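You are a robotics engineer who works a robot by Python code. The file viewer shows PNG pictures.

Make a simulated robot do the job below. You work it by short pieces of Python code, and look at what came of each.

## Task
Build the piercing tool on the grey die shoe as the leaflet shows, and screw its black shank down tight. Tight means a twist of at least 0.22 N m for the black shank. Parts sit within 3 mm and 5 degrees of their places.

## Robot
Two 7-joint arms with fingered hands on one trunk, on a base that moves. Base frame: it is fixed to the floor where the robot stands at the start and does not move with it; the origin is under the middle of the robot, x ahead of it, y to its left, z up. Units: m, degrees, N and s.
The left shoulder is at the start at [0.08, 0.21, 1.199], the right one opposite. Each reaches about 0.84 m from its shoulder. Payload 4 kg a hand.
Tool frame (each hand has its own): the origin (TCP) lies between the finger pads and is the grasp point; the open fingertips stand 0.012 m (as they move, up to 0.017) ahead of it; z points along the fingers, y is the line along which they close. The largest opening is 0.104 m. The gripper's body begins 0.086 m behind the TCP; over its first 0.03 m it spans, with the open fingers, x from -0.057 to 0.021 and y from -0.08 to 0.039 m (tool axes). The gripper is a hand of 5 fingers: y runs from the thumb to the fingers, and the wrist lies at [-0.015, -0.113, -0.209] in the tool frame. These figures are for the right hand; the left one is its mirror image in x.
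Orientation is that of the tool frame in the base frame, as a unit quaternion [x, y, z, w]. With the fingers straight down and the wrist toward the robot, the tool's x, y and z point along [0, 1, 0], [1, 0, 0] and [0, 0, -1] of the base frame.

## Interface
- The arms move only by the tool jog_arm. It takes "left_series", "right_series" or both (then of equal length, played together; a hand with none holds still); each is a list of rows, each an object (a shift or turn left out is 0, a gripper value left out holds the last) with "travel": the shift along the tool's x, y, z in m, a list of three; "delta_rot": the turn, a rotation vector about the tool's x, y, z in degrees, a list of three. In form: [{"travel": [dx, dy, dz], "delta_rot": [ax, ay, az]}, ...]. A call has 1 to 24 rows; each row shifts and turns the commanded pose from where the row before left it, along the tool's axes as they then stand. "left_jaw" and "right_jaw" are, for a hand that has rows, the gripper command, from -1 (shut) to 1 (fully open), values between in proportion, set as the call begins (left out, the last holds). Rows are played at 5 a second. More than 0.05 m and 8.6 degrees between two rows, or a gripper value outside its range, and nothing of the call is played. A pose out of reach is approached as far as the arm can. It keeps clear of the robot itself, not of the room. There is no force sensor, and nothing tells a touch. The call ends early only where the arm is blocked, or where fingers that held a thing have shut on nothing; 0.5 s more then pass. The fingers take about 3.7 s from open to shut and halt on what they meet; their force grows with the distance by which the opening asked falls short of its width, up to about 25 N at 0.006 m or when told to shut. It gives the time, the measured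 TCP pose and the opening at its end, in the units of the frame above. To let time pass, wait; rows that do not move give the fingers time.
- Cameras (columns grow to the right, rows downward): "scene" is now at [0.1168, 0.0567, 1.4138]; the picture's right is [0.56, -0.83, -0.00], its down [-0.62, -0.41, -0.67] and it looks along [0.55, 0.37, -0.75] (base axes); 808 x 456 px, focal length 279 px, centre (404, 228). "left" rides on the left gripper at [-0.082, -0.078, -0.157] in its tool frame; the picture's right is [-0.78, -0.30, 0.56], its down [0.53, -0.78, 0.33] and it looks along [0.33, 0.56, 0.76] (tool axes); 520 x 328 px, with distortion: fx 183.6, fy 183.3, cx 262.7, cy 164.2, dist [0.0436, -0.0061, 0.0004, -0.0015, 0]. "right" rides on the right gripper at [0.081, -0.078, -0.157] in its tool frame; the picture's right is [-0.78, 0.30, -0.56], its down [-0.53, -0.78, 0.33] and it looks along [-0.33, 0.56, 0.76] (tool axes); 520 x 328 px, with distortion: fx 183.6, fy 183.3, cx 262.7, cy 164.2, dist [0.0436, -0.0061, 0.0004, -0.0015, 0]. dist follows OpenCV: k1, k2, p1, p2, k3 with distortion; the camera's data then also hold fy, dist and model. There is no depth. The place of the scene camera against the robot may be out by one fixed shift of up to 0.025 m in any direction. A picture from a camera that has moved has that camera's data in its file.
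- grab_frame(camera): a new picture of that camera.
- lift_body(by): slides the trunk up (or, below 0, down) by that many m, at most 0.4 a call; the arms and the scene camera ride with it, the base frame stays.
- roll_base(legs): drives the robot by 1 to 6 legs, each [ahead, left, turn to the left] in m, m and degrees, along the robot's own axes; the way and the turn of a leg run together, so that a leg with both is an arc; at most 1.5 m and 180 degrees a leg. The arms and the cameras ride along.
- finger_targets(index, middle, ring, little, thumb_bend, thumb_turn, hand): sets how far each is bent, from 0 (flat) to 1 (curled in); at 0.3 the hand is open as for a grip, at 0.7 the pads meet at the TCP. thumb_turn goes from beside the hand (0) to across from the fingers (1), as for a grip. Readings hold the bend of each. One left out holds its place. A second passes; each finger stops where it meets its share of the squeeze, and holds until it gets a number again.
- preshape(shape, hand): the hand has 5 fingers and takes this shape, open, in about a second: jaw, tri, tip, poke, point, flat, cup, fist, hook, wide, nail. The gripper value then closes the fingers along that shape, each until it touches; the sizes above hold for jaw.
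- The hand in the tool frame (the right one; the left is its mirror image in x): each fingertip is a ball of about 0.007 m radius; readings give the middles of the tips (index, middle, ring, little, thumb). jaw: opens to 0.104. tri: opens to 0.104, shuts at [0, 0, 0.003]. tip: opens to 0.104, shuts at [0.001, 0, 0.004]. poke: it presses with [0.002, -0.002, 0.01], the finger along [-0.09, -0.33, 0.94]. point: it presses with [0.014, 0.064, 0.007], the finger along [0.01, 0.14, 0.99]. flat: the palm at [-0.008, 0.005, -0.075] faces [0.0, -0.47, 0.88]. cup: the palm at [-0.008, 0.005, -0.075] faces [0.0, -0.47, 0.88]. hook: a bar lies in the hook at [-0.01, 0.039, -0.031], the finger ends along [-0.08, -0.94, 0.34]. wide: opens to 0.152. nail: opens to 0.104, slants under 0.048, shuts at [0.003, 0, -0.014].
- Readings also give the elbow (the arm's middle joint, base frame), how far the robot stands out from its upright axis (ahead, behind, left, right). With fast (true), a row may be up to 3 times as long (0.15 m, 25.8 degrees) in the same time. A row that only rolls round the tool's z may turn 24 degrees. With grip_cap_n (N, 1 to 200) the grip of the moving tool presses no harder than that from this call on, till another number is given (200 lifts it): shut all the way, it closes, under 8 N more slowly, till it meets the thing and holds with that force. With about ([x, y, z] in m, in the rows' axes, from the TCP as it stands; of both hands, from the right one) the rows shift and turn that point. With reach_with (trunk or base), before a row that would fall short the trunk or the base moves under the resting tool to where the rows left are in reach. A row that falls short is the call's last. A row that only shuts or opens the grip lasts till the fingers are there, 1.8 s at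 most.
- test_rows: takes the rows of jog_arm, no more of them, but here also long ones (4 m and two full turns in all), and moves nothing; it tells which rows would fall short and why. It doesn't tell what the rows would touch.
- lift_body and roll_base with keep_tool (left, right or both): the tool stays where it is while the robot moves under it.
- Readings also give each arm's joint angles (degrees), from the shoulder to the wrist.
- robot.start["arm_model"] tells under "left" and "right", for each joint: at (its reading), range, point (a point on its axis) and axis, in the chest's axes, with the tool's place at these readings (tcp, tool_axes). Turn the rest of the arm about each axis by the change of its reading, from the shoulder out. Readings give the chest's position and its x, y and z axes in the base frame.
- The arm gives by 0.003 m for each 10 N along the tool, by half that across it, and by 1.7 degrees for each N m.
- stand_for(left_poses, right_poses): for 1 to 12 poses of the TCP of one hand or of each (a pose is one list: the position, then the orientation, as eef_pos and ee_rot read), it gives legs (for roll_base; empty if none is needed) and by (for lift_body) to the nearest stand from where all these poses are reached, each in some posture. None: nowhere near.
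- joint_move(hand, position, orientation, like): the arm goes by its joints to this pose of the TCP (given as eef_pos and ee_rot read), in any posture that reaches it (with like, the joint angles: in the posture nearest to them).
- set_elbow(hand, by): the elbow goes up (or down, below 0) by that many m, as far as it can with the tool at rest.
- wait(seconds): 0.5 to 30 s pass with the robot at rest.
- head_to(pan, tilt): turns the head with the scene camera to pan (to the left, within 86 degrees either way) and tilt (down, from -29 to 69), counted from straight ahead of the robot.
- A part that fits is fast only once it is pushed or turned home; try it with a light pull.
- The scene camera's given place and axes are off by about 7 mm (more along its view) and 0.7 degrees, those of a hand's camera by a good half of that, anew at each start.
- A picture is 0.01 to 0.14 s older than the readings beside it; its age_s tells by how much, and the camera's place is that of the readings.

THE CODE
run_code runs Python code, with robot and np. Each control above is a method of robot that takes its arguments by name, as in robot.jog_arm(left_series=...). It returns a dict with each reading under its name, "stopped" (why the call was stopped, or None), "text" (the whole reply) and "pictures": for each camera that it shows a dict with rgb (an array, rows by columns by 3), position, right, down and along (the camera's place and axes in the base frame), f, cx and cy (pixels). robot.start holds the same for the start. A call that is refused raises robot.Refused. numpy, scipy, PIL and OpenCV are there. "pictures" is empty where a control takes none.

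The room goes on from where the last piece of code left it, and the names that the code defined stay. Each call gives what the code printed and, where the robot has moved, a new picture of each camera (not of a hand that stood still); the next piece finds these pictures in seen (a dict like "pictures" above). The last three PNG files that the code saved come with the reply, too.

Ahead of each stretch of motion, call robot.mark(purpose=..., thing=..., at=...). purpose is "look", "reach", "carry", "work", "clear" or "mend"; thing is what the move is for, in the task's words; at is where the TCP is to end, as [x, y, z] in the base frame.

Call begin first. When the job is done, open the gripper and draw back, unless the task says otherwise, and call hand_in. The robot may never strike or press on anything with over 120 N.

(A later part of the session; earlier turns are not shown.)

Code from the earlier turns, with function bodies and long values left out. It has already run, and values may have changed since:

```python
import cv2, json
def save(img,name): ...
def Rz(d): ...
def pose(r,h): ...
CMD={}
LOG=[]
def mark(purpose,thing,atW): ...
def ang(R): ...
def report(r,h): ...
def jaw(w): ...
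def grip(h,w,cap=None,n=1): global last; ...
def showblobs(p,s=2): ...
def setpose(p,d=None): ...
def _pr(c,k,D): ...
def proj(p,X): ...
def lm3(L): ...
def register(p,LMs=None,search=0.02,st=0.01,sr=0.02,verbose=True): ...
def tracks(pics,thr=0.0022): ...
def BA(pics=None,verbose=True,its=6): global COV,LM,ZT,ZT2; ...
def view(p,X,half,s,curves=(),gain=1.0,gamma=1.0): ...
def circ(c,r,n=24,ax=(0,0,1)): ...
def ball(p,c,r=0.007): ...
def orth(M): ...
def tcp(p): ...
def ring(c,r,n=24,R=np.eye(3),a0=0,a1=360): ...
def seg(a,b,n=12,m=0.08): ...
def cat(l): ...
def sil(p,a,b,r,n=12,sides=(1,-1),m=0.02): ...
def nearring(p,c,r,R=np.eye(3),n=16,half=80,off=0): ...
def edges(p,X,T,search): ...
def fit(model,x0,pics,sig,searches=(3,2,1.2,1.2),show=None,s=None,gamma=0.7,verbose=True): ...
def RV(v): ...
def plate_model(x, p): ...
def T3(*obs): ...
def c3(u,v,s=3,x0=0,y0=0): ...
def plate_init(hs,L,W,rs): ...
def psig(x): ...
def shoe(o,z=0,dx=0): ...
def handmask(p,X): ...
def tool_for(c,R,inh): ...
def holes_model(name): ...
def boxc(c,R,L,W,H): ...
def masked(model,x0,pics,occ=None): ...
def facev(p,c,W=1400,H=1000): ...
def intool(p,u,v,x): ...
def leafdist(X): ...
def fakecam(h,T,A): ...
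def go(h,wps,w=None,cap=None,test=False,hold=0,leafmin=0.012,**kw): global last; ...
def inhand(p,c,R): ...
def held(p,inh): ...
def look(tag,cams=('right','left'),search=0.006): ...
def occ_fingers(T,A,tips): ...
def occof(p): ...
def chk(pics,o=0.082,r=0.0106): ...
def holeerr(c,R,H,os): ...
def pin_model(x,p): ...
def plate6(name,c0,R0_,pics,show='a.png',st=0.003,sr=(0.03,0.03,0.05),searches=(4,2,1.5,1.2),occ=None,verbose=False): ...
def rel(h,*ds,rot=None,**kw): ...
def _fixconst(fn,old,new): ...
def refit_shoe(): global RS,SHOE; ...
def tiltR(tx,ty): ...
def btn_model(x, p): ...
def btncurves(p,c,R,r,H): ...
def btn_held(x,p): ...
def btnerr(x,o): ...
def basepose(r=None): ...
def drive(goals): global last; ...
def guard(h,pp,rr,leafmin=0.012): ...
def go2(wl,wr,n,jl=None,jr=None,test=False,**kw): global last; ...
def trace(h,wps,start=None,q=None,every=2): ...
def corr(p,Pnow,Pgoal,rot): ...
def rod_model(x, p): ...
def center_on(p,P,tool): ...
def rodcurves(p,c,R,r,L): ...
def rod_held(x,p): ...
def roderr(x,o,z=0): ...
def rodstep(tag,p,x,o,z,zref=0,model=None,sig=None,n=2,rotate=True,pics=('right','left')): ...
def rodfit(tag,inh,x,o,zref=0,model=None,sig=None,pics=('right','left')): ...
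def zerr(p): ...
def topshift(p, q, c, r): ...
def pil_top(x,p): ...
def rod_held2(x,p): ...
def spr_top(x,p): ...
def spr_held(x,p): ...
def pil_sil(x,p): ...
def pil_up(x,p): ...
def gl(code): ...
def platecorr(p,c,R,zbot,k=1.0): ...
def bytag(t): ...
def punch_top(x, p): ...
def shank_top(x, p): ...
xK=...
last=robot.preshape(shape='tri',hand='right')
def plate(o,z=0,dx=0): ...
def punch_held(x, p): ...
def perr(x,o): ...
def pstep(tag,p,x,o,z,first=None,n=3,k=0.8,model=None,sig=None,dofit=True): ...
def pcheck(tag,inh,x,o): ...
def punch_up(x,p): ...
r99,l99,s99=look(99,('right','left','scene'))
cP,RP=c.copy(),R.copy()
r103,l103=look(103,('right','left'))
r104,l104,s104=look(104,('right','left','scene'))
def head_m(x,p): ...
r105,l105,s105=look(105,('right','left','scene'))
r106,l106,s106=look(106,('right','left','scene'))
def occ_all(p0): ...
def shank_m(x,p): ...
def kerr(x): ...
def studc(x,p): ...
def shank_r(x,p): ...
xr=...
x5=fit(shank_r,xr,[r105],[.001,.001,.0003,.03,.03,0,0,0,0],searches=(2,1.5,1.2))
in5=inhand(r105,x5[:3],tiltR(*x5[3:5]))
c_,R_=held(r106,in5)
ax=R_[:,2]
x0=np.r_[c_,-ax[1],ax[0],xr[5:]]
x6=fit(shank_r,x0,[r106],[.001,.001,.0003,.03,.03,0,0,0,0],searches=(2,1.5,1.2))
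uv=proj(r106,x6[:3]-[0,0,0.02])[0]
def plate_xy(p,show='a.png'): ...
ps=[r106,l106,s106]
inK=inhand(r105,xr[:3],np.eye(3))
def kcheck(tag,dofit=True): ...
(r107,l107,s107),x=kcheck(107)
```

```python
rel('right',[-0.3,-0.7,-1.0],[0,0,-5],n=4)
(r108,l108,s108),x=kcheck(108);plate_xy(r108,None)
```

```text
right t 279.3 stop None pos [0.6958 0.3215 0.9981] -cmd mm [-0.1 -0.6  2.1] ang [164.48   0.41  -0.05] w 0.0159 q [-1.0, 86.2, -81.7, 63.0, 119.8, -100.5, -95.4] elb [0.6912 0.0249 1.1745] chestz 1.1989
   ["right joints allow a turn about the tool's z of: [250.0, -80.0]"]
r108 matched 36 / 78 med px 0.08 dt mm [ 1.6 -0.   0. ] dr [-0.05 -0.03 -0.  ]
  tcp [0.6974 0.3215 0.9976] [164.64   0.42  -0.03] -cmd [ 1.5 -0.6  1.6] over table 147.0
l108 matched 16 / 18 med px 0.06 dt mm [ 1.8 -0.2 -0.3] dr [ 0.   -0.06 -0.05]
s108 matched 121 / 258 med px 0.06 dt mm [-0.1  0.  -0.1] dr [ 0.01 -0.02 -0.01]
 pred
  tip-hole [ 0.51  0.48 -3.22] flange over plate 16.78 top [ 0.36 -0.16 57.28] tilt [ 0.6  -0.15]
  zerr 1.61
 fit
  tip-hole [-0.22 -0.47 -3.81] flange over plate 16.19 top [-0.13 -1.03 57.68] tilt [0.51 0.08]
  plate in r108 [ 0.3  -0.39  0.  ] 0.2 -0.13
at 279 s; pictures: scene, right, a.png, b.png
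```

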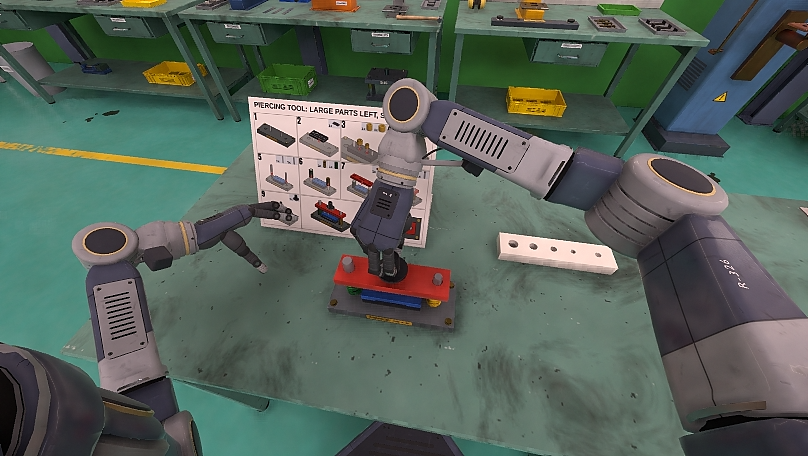

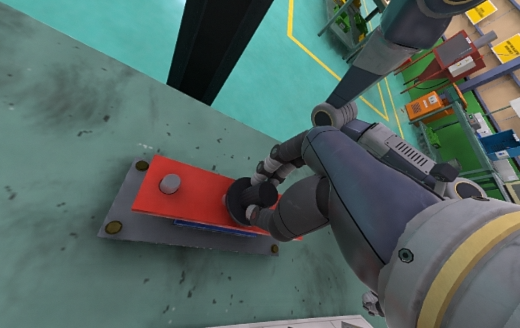

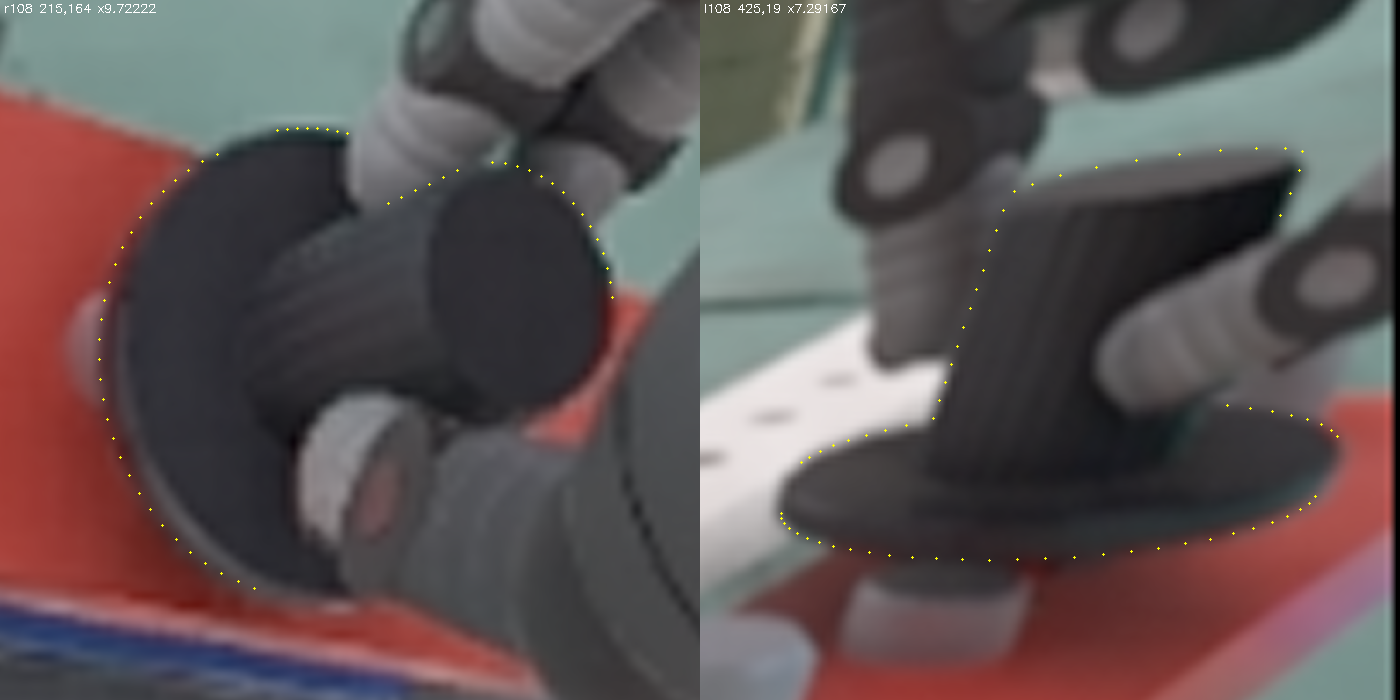

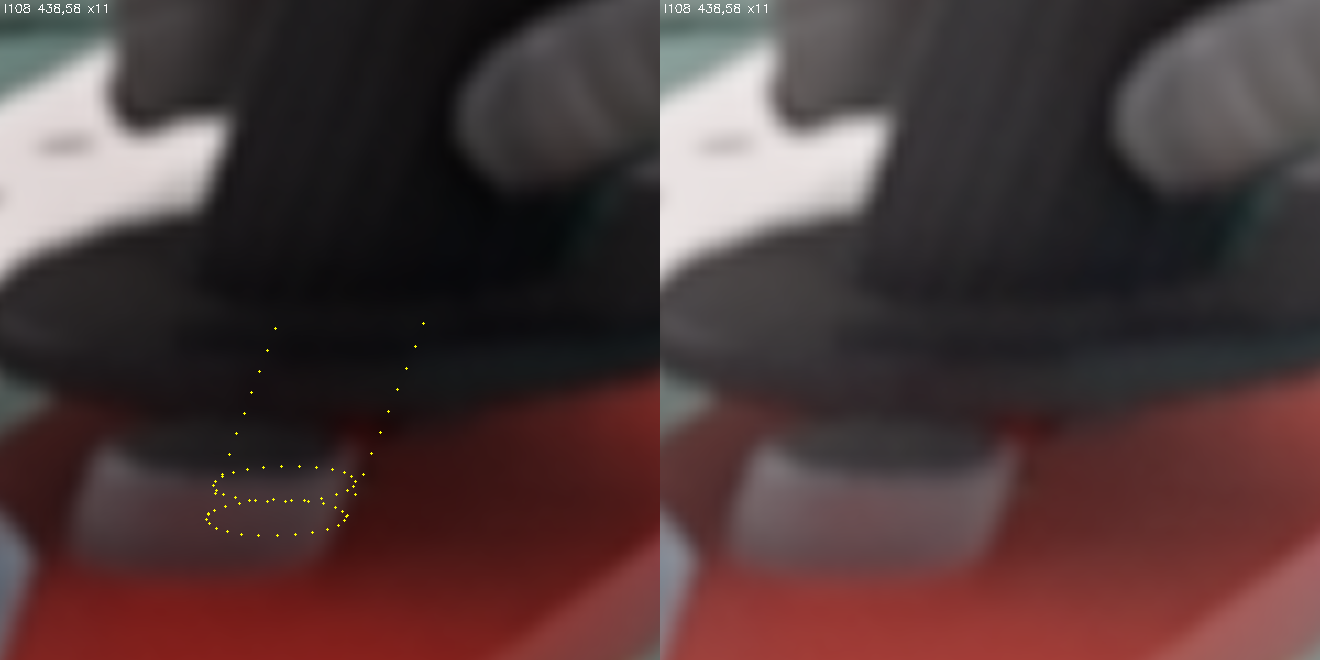

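```python
def twist(deg,dW=(0,0,0),n=None,w=None,cap=None,per=15,hold=0):
    # deg>0: clockwise seen from above
    global last
    p,A=CMD['right'];n=n or int(np.ceil(abs(deg)/per))+1;wt=np.ones(n)
    if n>2: wt[0]=wt[-1]=0.5
    wt/=wt.sum();rows=[];dW=np.array(dW,float)/1000;assert np.abs(dW).max()<0.005
    for k in wt:
        rows.append({'travel':[float(v) for v in A.T@(dW*k)],'delta_rot':[0.,0.,float(deg*k)]});p=p+dW*k;A=A@RV(np.radians([0,0,deg*k]))
    rows+=[{'travel':[0,0,0],'delta_rot':[0,0,0]}]*hold
    a={'right_series':rows}
    if w is not None: a['right_jaw']=jaw(w)
    if cap is not None: a['grip_cap_n']=cap
    r=robot.jog_arm(**a);CMD['right']=[p,A];last=r;LOG.append(('right',(p,A),r));report(r,'right')
    if r['stopped']:
        CMD['right']=list(pose(r,'right'));raise RuntimeError(r['stopped'])
    return r
def ktop(l,z0):
    # height of the shank from the left camera alone
    def m(x,p): return cat([nearring(p,x[:3],0.0129,np.eye(3),24,50,180),nearring(p,x[:3]-[0,0,0.0405],0.0272,np.eye(3),24,45,-30)])
    out=[]
    for k in (slice(0,24),slice(24,48)):
        x=fit(lambda x,p:tuple(a[k] for a in m(x,p)),plate(0,z0),[l],[0,0,0.003],searches=(2.5,1.5,1.2),verbose=False);out.append(round((x[2]-cP[2])*1000,2))
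    print('  top over plate (by top rim, by flange)',out);return out
ktop(l108,0.0573)
mark('work','black shank',plate(0,0.038))
twist(90,(0.5,0.1,-0.6),n=12)
(r109,l109,s109),x=kcheck(109);ktop(l109,0.057);plate_xy(r109,None)
```

```text
top over plate (by top rim, by flange) [np.float64(57.89), np.float64(57.38)]
right t 282.0 stop None pos [0.6959 0.3219 0.9979] -cmd mm [-0.5 -0.3  2.5] ang [75.32  0.32  0.26] w 0.0158 q [22.7, 96.9, -93.7, 105.4, 89.5, -47.6, 10.6] elb [ 0.6605 -0.094   1.2365] chestz 1.1983
   ["right joints allow a turn about the tool's z of: [160.0, -170.0]"]
r109 matched 45 / 86 med px 0.06 dt mm [ 0.1 -0.4  0.9] dr [-0.02 -0.08  0.04]
  tcp [0.6966 0.3218 0.9974] [75.22  0.39  0.12] -cmd [ 0.2 -0.4  2. ] over table 146.8
l109 matched 16 / 20 med px 0.06 dt mm [ 1.8 -0.2 -0.3] dr [ 0.01 -0.06 -0.05]
s109 matched 136 / 283 med px 0.07 dt mm [0.2 0.1 0. ] dr [ 0.    0.01 -0.  ]
 pred
  tip-hole [-1.12 -0.15 -3.42] flange over plate 16.58 top [-1.18 -0.45 57.08] tilt [ 0.28 -0.06]
  zerr 2.02
 fit
  tip-hole [-1.03 -0.09 -3.52] flange over plate 16.48 top [-1.64 -0.27 56.61] tilt [ 0.17 -0.59]
  top over plate (by top rim, by flange) [np.float64(57.74), np.float64(57.79)]
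  plate in r109 [-0.52  0.02  0.  ] 0.08 -0.1
at 282 s; pictures: scene, right, a.png, b.png
```

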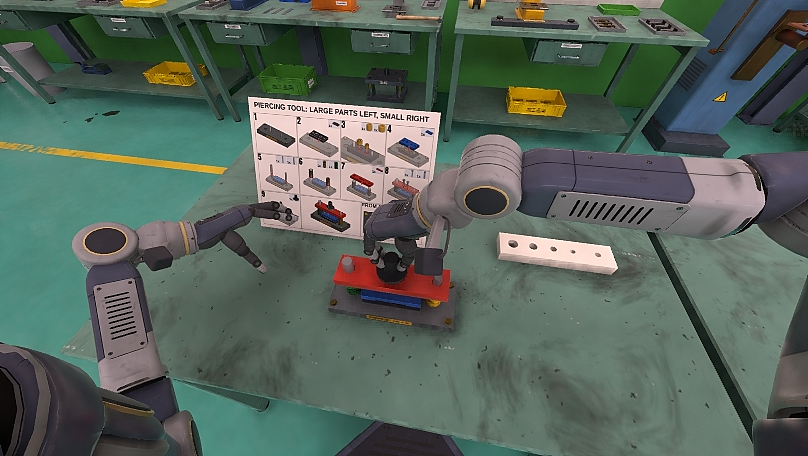

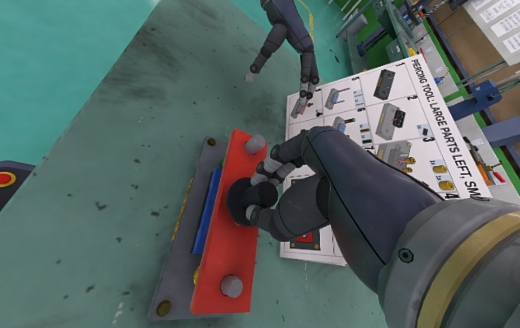

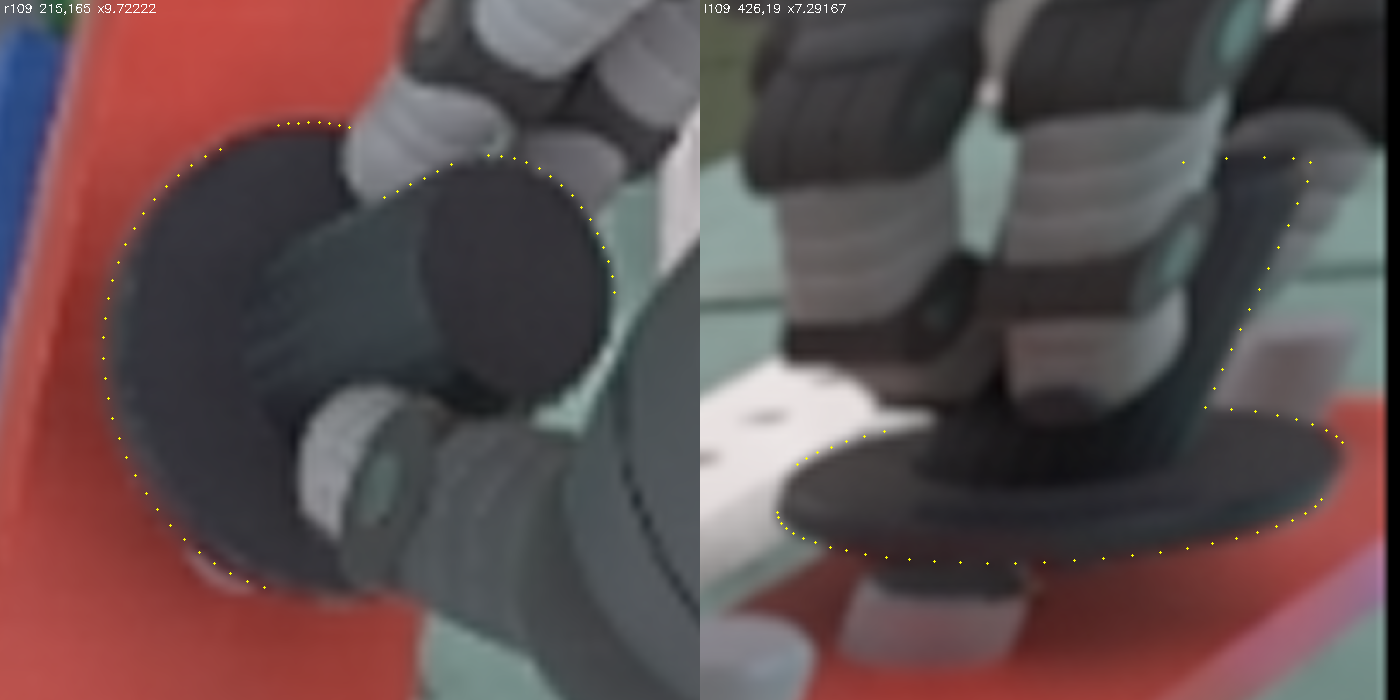

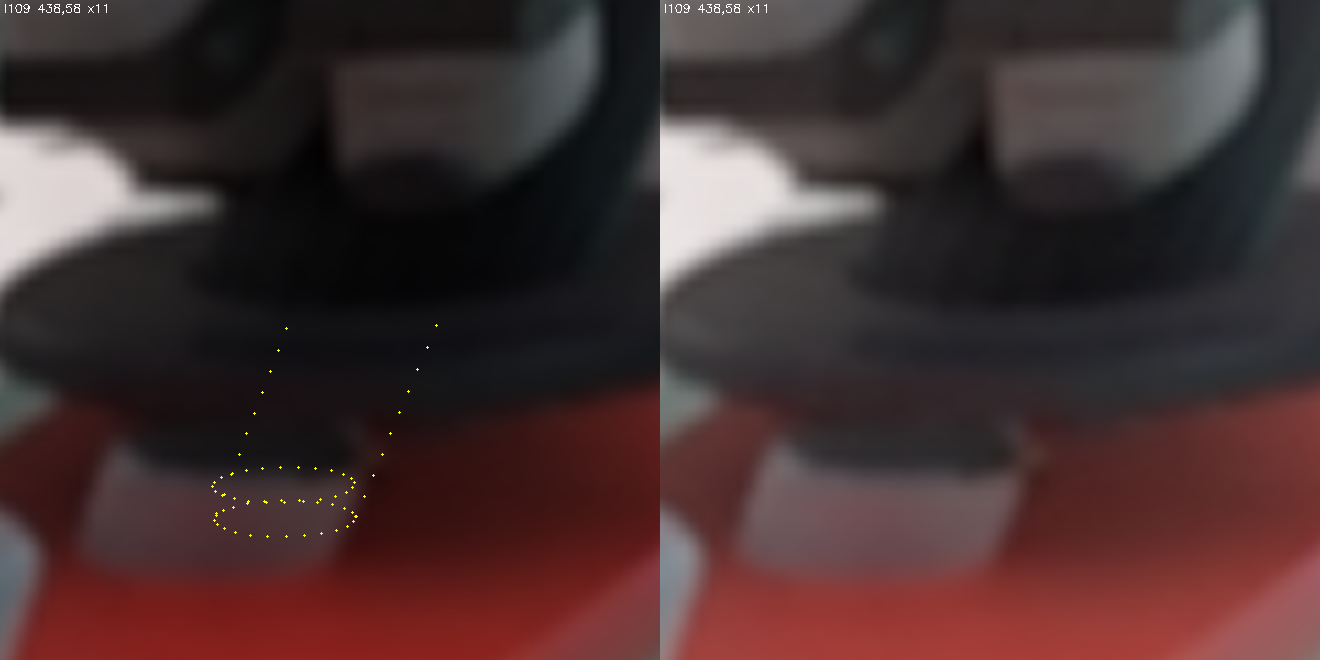

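```python
twist(95,(0.9,0.0,-0.3),n=8)
(r110,l110,s110),x=kcheck(110);ktop(l110,0.057);plate_xy(r110,None)
```

```text
right t 284.0 stop None pos [0.6961 0.3203 0.9967] -cmd mm [-1.3 -1.9  1.6] ang [-20.22   0.14  -0.31] w 0.0158 q [-9.1, 101.7, -98.7, 98.9, 70.6, -102.5, 126.7] elb [0.6847 0.0693 1.263 ] chestz 1.1982
   ["right joints allow a turn about the tool's z of: [70.0, -260.0]"]
r110 matched 38 / 64 med px 0.07 dt mm [-0.2  0.4  0.7] dr [ 0.04  0.05 -0.03]
  tcp [0.6974 0.3211 0.9969] [-20.27   0.04  -0.26] -cmd [ 0.  -1.1  1.8] over table 146.2
l110 matched 16 / 18 med px 0.07 dt mm [ 1.8 -0.2 -0.2] dr [ 0.01 -0.06 -0.06]
s110 matched 120 / 248 med px 0.07 dt mm [ 0.  -0.  -0.1] dr [ 0.01 -0.01 -0.  ]
 pred
  tip-hole [-0.93 -0.42 -3.95] flange over plate 16.05 top [-1.07 -0.29 56.55] tilt [-0.13 -0.13]
  zerr 1.78
 fit
  tip-hole [-0.68  0.32 -3.56] flange over plate 16.44 top [-1.1   0.51 57.14] tilt [-0.18 -0.4 ]
  top over plate (by top rim, by flange) [np.float64(57.15), np.float64(57.17)]
  plate in r110 [-0.34 -0.1   0.  ] 0.05 -0.0
at 284 s; pictures: scene, right, a.png, b.png
```

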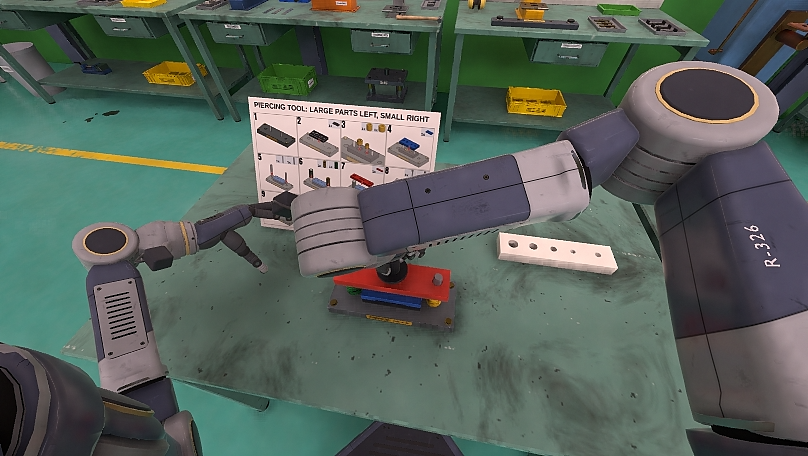

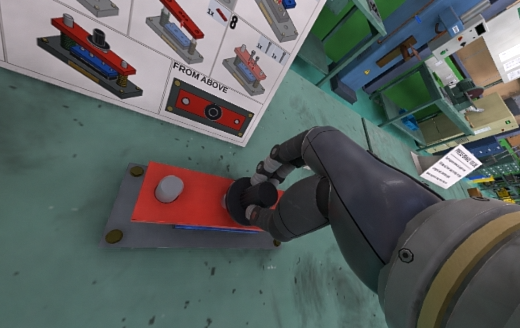

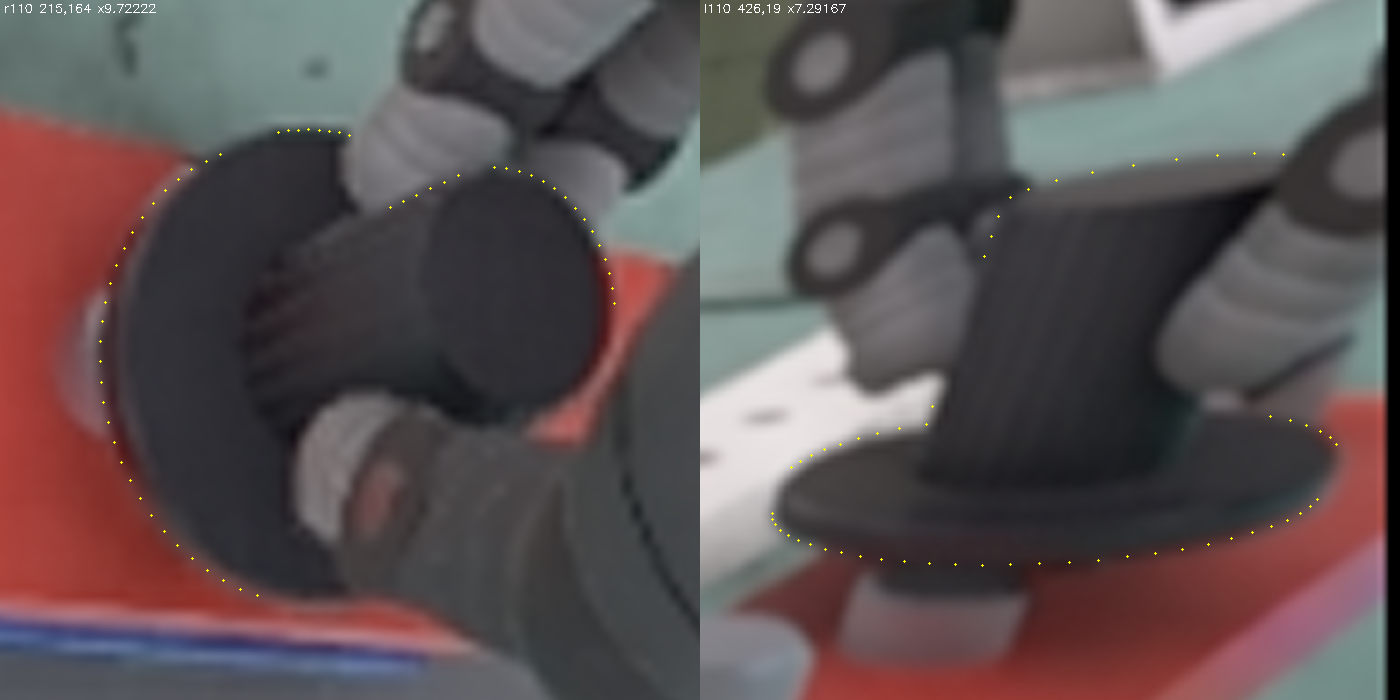

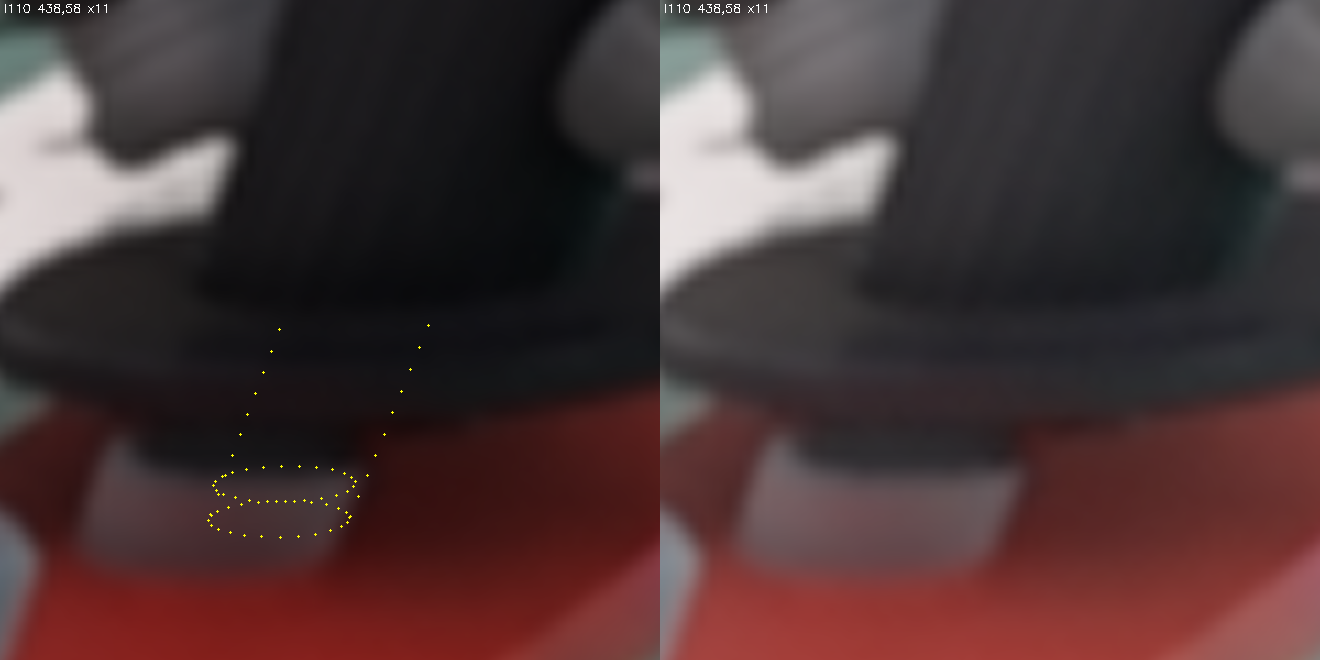

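```python
im=view(r110,[450,165],38,14);save(cv2.warpAffine(im,cv2.getRotationMatrix2D((532,532),45,1),(1064,1064)),'c.png')
rel('right',[0,0,0.8],n=1,w=0.040,hold=4)
(r111,l111,s111),x=kcheck(111);ktop(l111,0.057);plate_xy(r111,None);print(last['right_fingertips'])
```

```text
right t 286.0 stop None pos [0.6956 0.3212 0.9974] -cmd mm [-1.8 -1.   1.5] ang [-20.14   0.05  -0.1 ] w 0.0399 q [-9.1, 101.6, -98.8, 98.9, 70.5, -102.3, 126.6] elb [0.689  0.0656 1.2627] chestz 1.1983
   ["right joints allow a turn about the tool's z of: [70.0, -260.0]"]
r111 matched 37 / 69 med px 0.07 dt mm [0.3 1.6 0.5] dr [0.05 0.01 0.01]
  tcp [0.6971 0.3215 0.9956] [-20.1    0.05  -0.22] -cmd [-0.3 -0.7 -0.4] over table 144.9
l111 matched 17 / 19 med px 0.06 dt mm [ 1.7 -0.1 -0.2] dr [ 0.01 -0.06 -0.06]
s111 matched 118 / 251 med px 0.07 dt mm [-0.  -0.1 -0.1] dr [ 0.02 -0.01  0.  ]
 pred
  tip-hole [-1.26 -0.02 -5.29] flange over plate 14.71 top [-1.36  0.11 55.21] tilt [-0.13 -0.09]
  zerr -0.35
 fit
  tip-hole [-0.1   0.49 -3.56] flange over plate 16.44 top [-0.47  0.79 57.05] tilt [-0.28 -0.35]
  top over plate (by top rim, by flange) [np.float64(57.1), np.float64(56.75)]
  plate in r111 [-0.06 -0.1   0.  ] 0.05 -0.01
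[[0.0096, 0.027, 0.0038], [-0.008, 0.0268, 0.0044], [-0.0247, -0.0073, -0.0546], [-0.0356, -0.0072, -0.0622], [0.0004, -0.0288, 0.0031]]
at 286 s; pictures: scene, right, c.png, a.png, b.png
```

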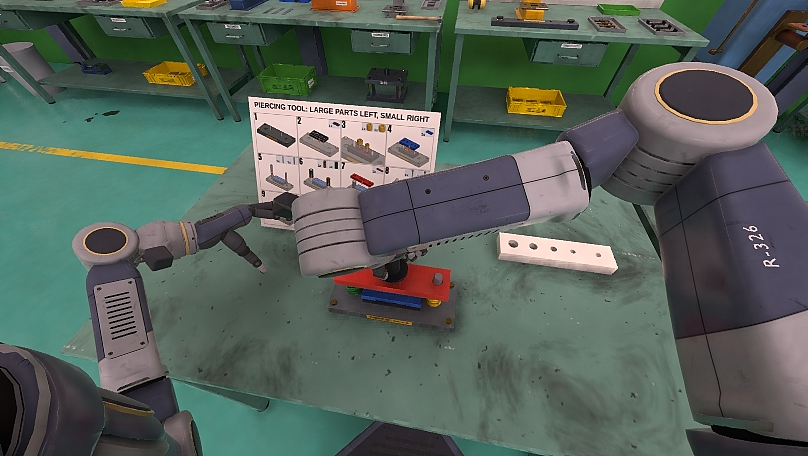

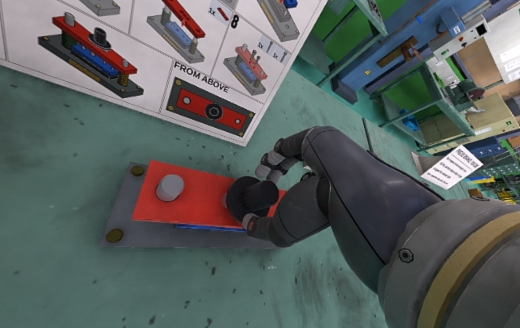

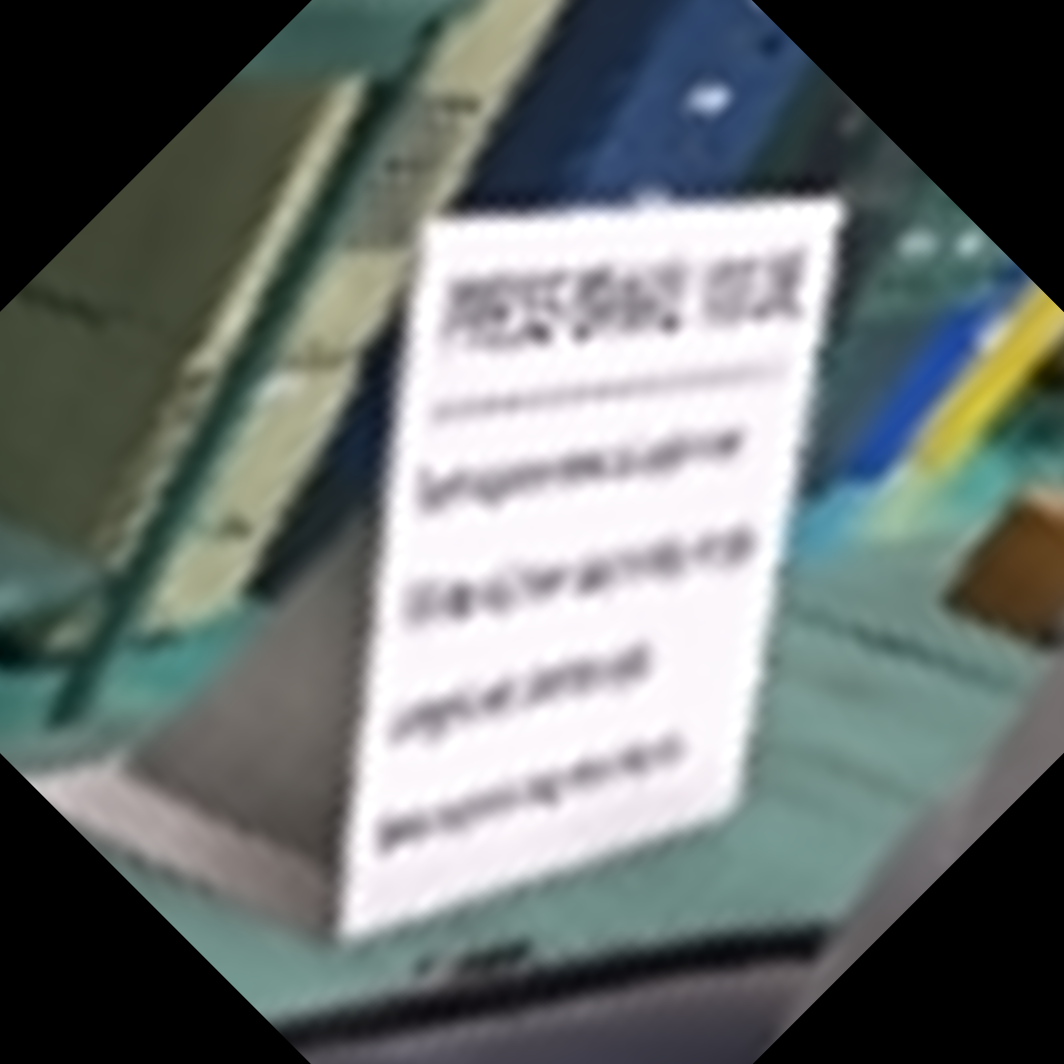

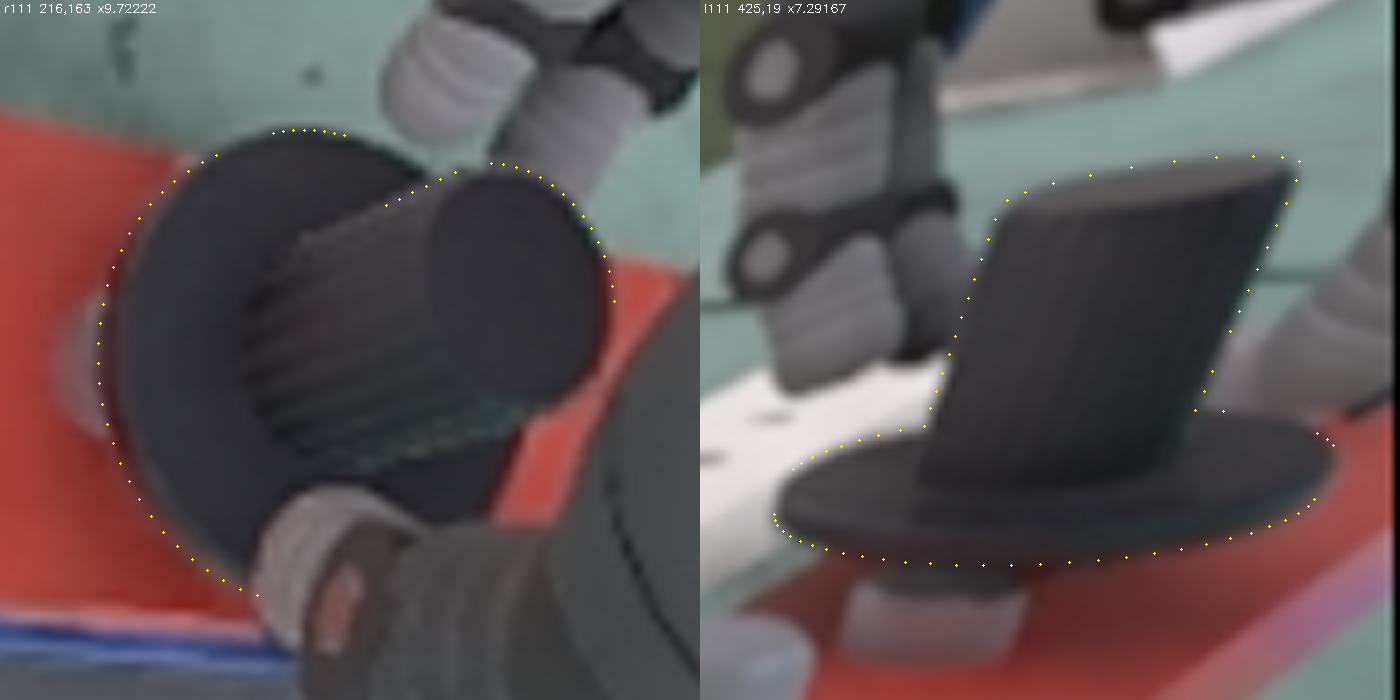

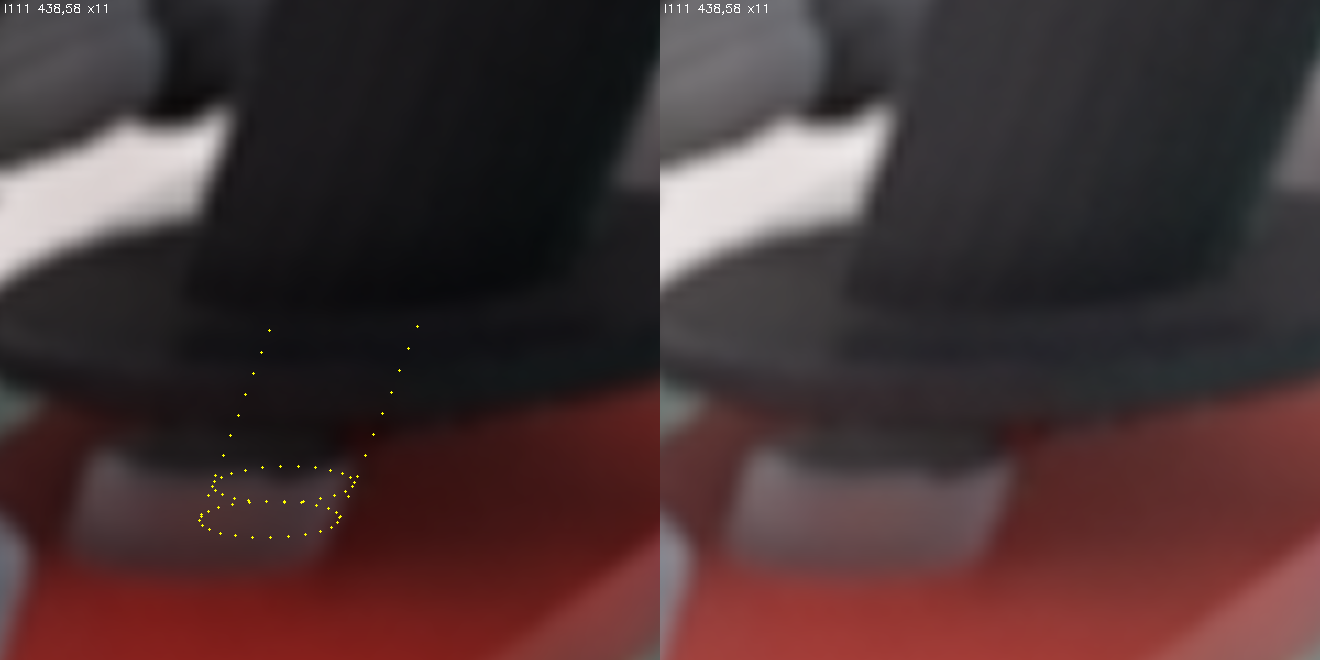

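```python
H0,H1=175,-25
XY0,XY1=np.array([0.6962,0.3221]),np.array([0.6982,0.3223])
def back(dz=0,h0=H0):
    p,A=CMD['right'];h=ang(A)[0];xy=XY1+(XY0-XY1)*(h0-H1)/(H0-H1);twist(-(h0-h),np.r_[(xy-p[:2])*1000,dz],per=22)
def forth(h1=H1,dz=-1.0,per=16):
    p,A=CMD['right'];h=ang(A)[0];xy=XY1+(XY0-XY1)*(h1-H1)/(H0-H1);twist(h-h1,np.r_[(xy-p[:2])*1000,dz],per=per)
back()
(r112,l112,s112),x=kcheck(112,False);ktop(l112,0.057);print((tcp(r112)[0]-plate(0))*1000)
assert np.abs((tcp(r112)[0]-plate(0))[:2]).max()<0.002
grip('right',0,cap=20,n=3)
forth()
(r113,l113,s113),x=kcheck(113);ktop(l113,0.056);plate_xy(r113,None);print(last['right_fingertips'])
```

```text
right t 288.9 stop None pos [0.6957 0.3216 0.9962] -cmd mm [-0.5 -0.5  0.3] ang [174.98   0.13   0.22] w 0.0399 q [-4.8, 88.4, -85.2, 58.6, 121.8, -105.1, -105.2] elb [0.6908 0.0463 1.188 ] chestz 1.1979
   ["right joints allow a turn about the tool's z of: [120.0, -70.0]"]
Traceback (most recent call last):
  File "code143", line 8, in <module>
    (r112,l112,s112),x=kcheck(112,False);ktop(l112,0.057);print((tcp(r112)[0]-plate(0))*1000)
                       ~~~~~~^^^^^^^^^^^
  File "code138", line 3, in kcheck
    ps=look(tag,('right','left','scene'));p=ps[0]
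  File "code38", line 26, in look
    p=shot(cm,cm[0]+str(tag));register(p,search=search,st=0.001,sr=0.002);p['use']=False;out.append(p)
                              ~~~~~~~~^^^^^^^^^^^^^^^^^^^^^^^^^^^^^^^^^^^
  File "code14", line 32, in register
    X=back(p,B[:,:2],ZT)[:,:2];tree=cKDTree(L)
      ~~~~^^^^^^^^^^^^^^
TypeError: back() takes from 0 to 2 positional arguments but 3 were given
at 289 s; pictures: scene, right
```

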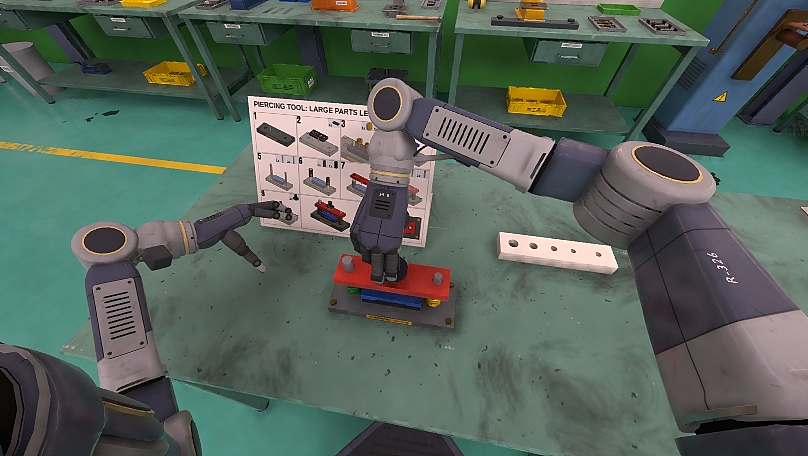

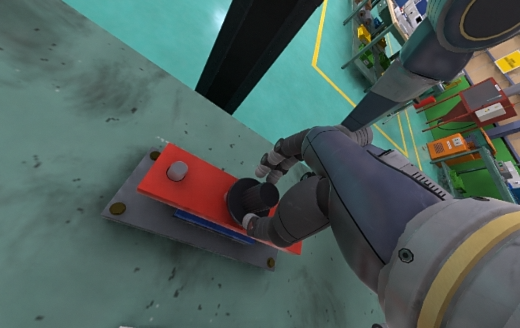

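```python
wind_back=back
import linecache,ast
srcs=[]
for k,v in linecache.cache.items():
    if k.startswith('code') and len(v)>2:
        s=''.join(v[2])
        if 'def back(p' in s:
            try:
                for nd in ast.parse(s).body:
                    if isinstance(nd,ast.FunctionDef) and nd.name=='back': srcs.append((k,ast.get_source_segment(s,nd)))
            except Exception as e: print(e)
print(srcs)
exec(srcs[-1][1])
(r112,l112,s112),x=kcheck(112,False);ktop(l112,0.057);print((tcp(r112)[0]-plate(0))*1000)
```

```text
[('code13', "def back(p,uv,z):\n    d=rays(p,uv);return p['position']+d*((z-p['position'][2])/d[:,2])[:,None]")]
r112 matched 38 / 76 med px 0.07 dt mm [ 1.7 -0.3  0.3] dr [ 0.   -0.01  0.04]
  tcp [0.6968 0.3207 0.9958] [175.06   0.14   0.24] -cmd [ 0.6 -1.4 -0.2] over table 145.1
l112 matched 16 / 17 med px 0.06 dt mm [ 1.8 -0.2 -0.2] dr [ 0.01 -0.06 -0.06]
s112 matched 121 / 264 med px 0.06 dt mm [ 0.1 -0.1 -0.1] dr [ 0.01 -0.   -0.  ]
 pred
  tip-hole [-0.33 -0.44 -5.09] flange over plate 14.91 top [-0.17 -0.8  55.41] tilt [0.34 0.16]
  zerr -0.16
  top over plate (by top rim, by flange) [np.float64(57.08), np.float64(56.63)]
[-0.8904 -0.7786 42.241 ]
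at 289 s; pictures: b.png
```

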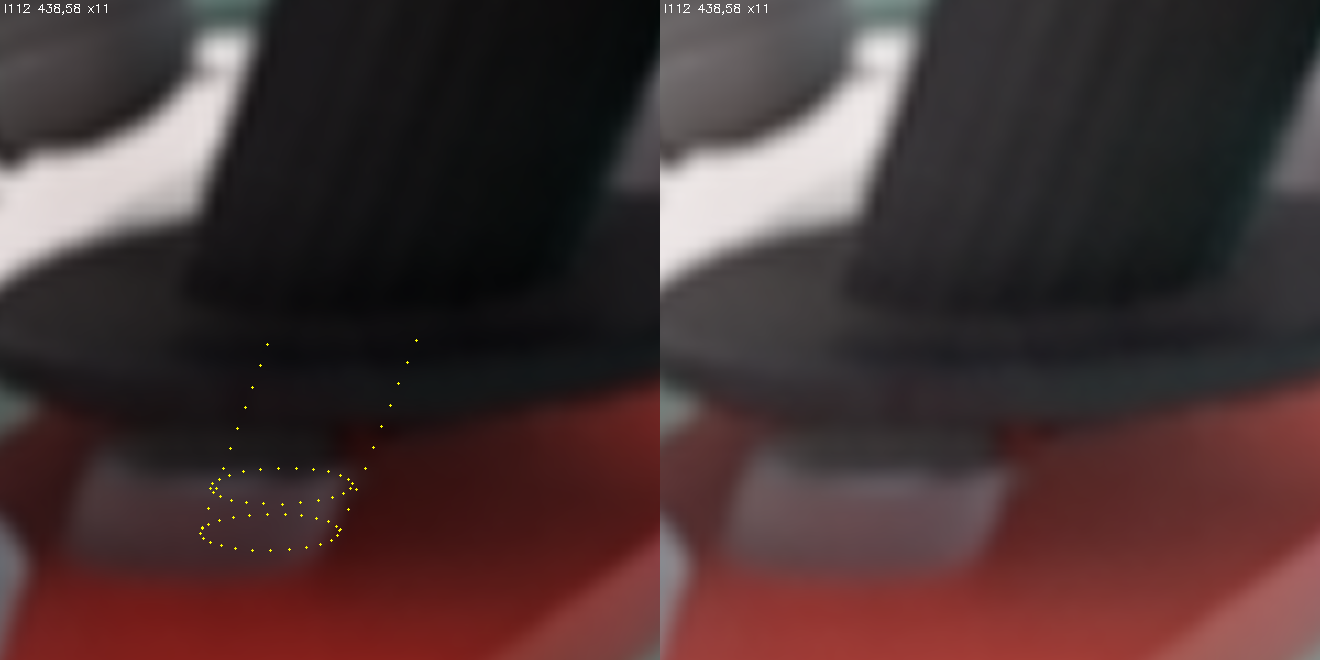

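```python
XY0=np.array([0.6967,0.3225])
grip('right',0,cap=20,n=3)
forth()
(r113,l113,s113),x=kcheck(113);ktop(l113,0.056);plate_xy(r113,None);print(last['right_fingertips'])
```

```text
right t 290.9 stop None pos [0.6957 0.3216 0.9954] -cmd mm [-0.5 -0.5 -0.5] ang [174.91   0.04   0.16] w 0.0176 q [-4.8, 88.3, -85.2, 58.6, 121.8, -104.9, -105.1] elb [0.6907 0.0479 1.1862] chestz 1.1979
   ["right joints allow a turn about the tool's z of: [120.0, -70.0]"]
  tips [[0.0093, 0.0134, 0.0041], [-0.0086, 0.0141, 0.0039], [-0.0252, -0.0069, -0.0631], [-0.0356, -0.0074, -0.0695], [-0.0001, -0.0194, 0.0025]] [0.65, 0.65, 1.0, 1.0, 0.61, 1.0]
right t 294.1 stop None pos [0.6965 0.3211 0.9939] -cmd mm [-1.7 -1.2 -1. ] ang [-25.08   0.04  -0.11] w 0.0164 q [-11.9, 106.6, -104.4, 96.2, 77.5, -99.0, 131.4] elb [0.6783 0.08   1.2878] chestz 1.198
   ["right joints allow a turn about the tool's z of: [60.0, -270.0]"]
r113 matched 37 / 79 med px 0.05 dt mm [-0.5  0.7 -0.2] dr [ 0.09 -0.09  0.1 ]
  tcp [0.698  0.3219 0.9944] [-24.98  -0.02  -0.02] -cmd [-0.2 -0.4 -0.6] over table 143.7
l113 matched 17 / 18 med px 0.07 dt mm [ 1.8 -0.1 -0.1] dr [ 0.01 -0.06 -0.05]
s113 matched 124 / 252 med px 0.07 dt mm [-0.1 -0.1 -0.1] dr [ 0.02 -0.02  0.  ]
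 pred
  tip-hole [-0.48  0.47 -6.48] flange over plate 13.52 top [-0.35  0.66 54.02] tilt [-0.18  0.13]
  zerr -0.55
 fit
  tip-hole [-0.07  0.32 -4.46] flange over plate 15.53 top [-0.07  1.42 56.23] tilt [-1.04 -0.  ]
  top over plate (by top rim, by flange) [np.float64(56.2), np.float64(55.55)]
  plate in r113 [0.46 0.28 0.  ] 0.25 -0.07
[[0.0083, 0.0133, 0.0043], [-0.0086, 0.0136, 0.0035], [-0.0257, -0.0043, -0.0654], [-0.0372, -0.0061, -0.0703], [-0.0001, -0.0193, 0.0029]]
at 294 s; pictures: scene, right, a.png, b.png
```

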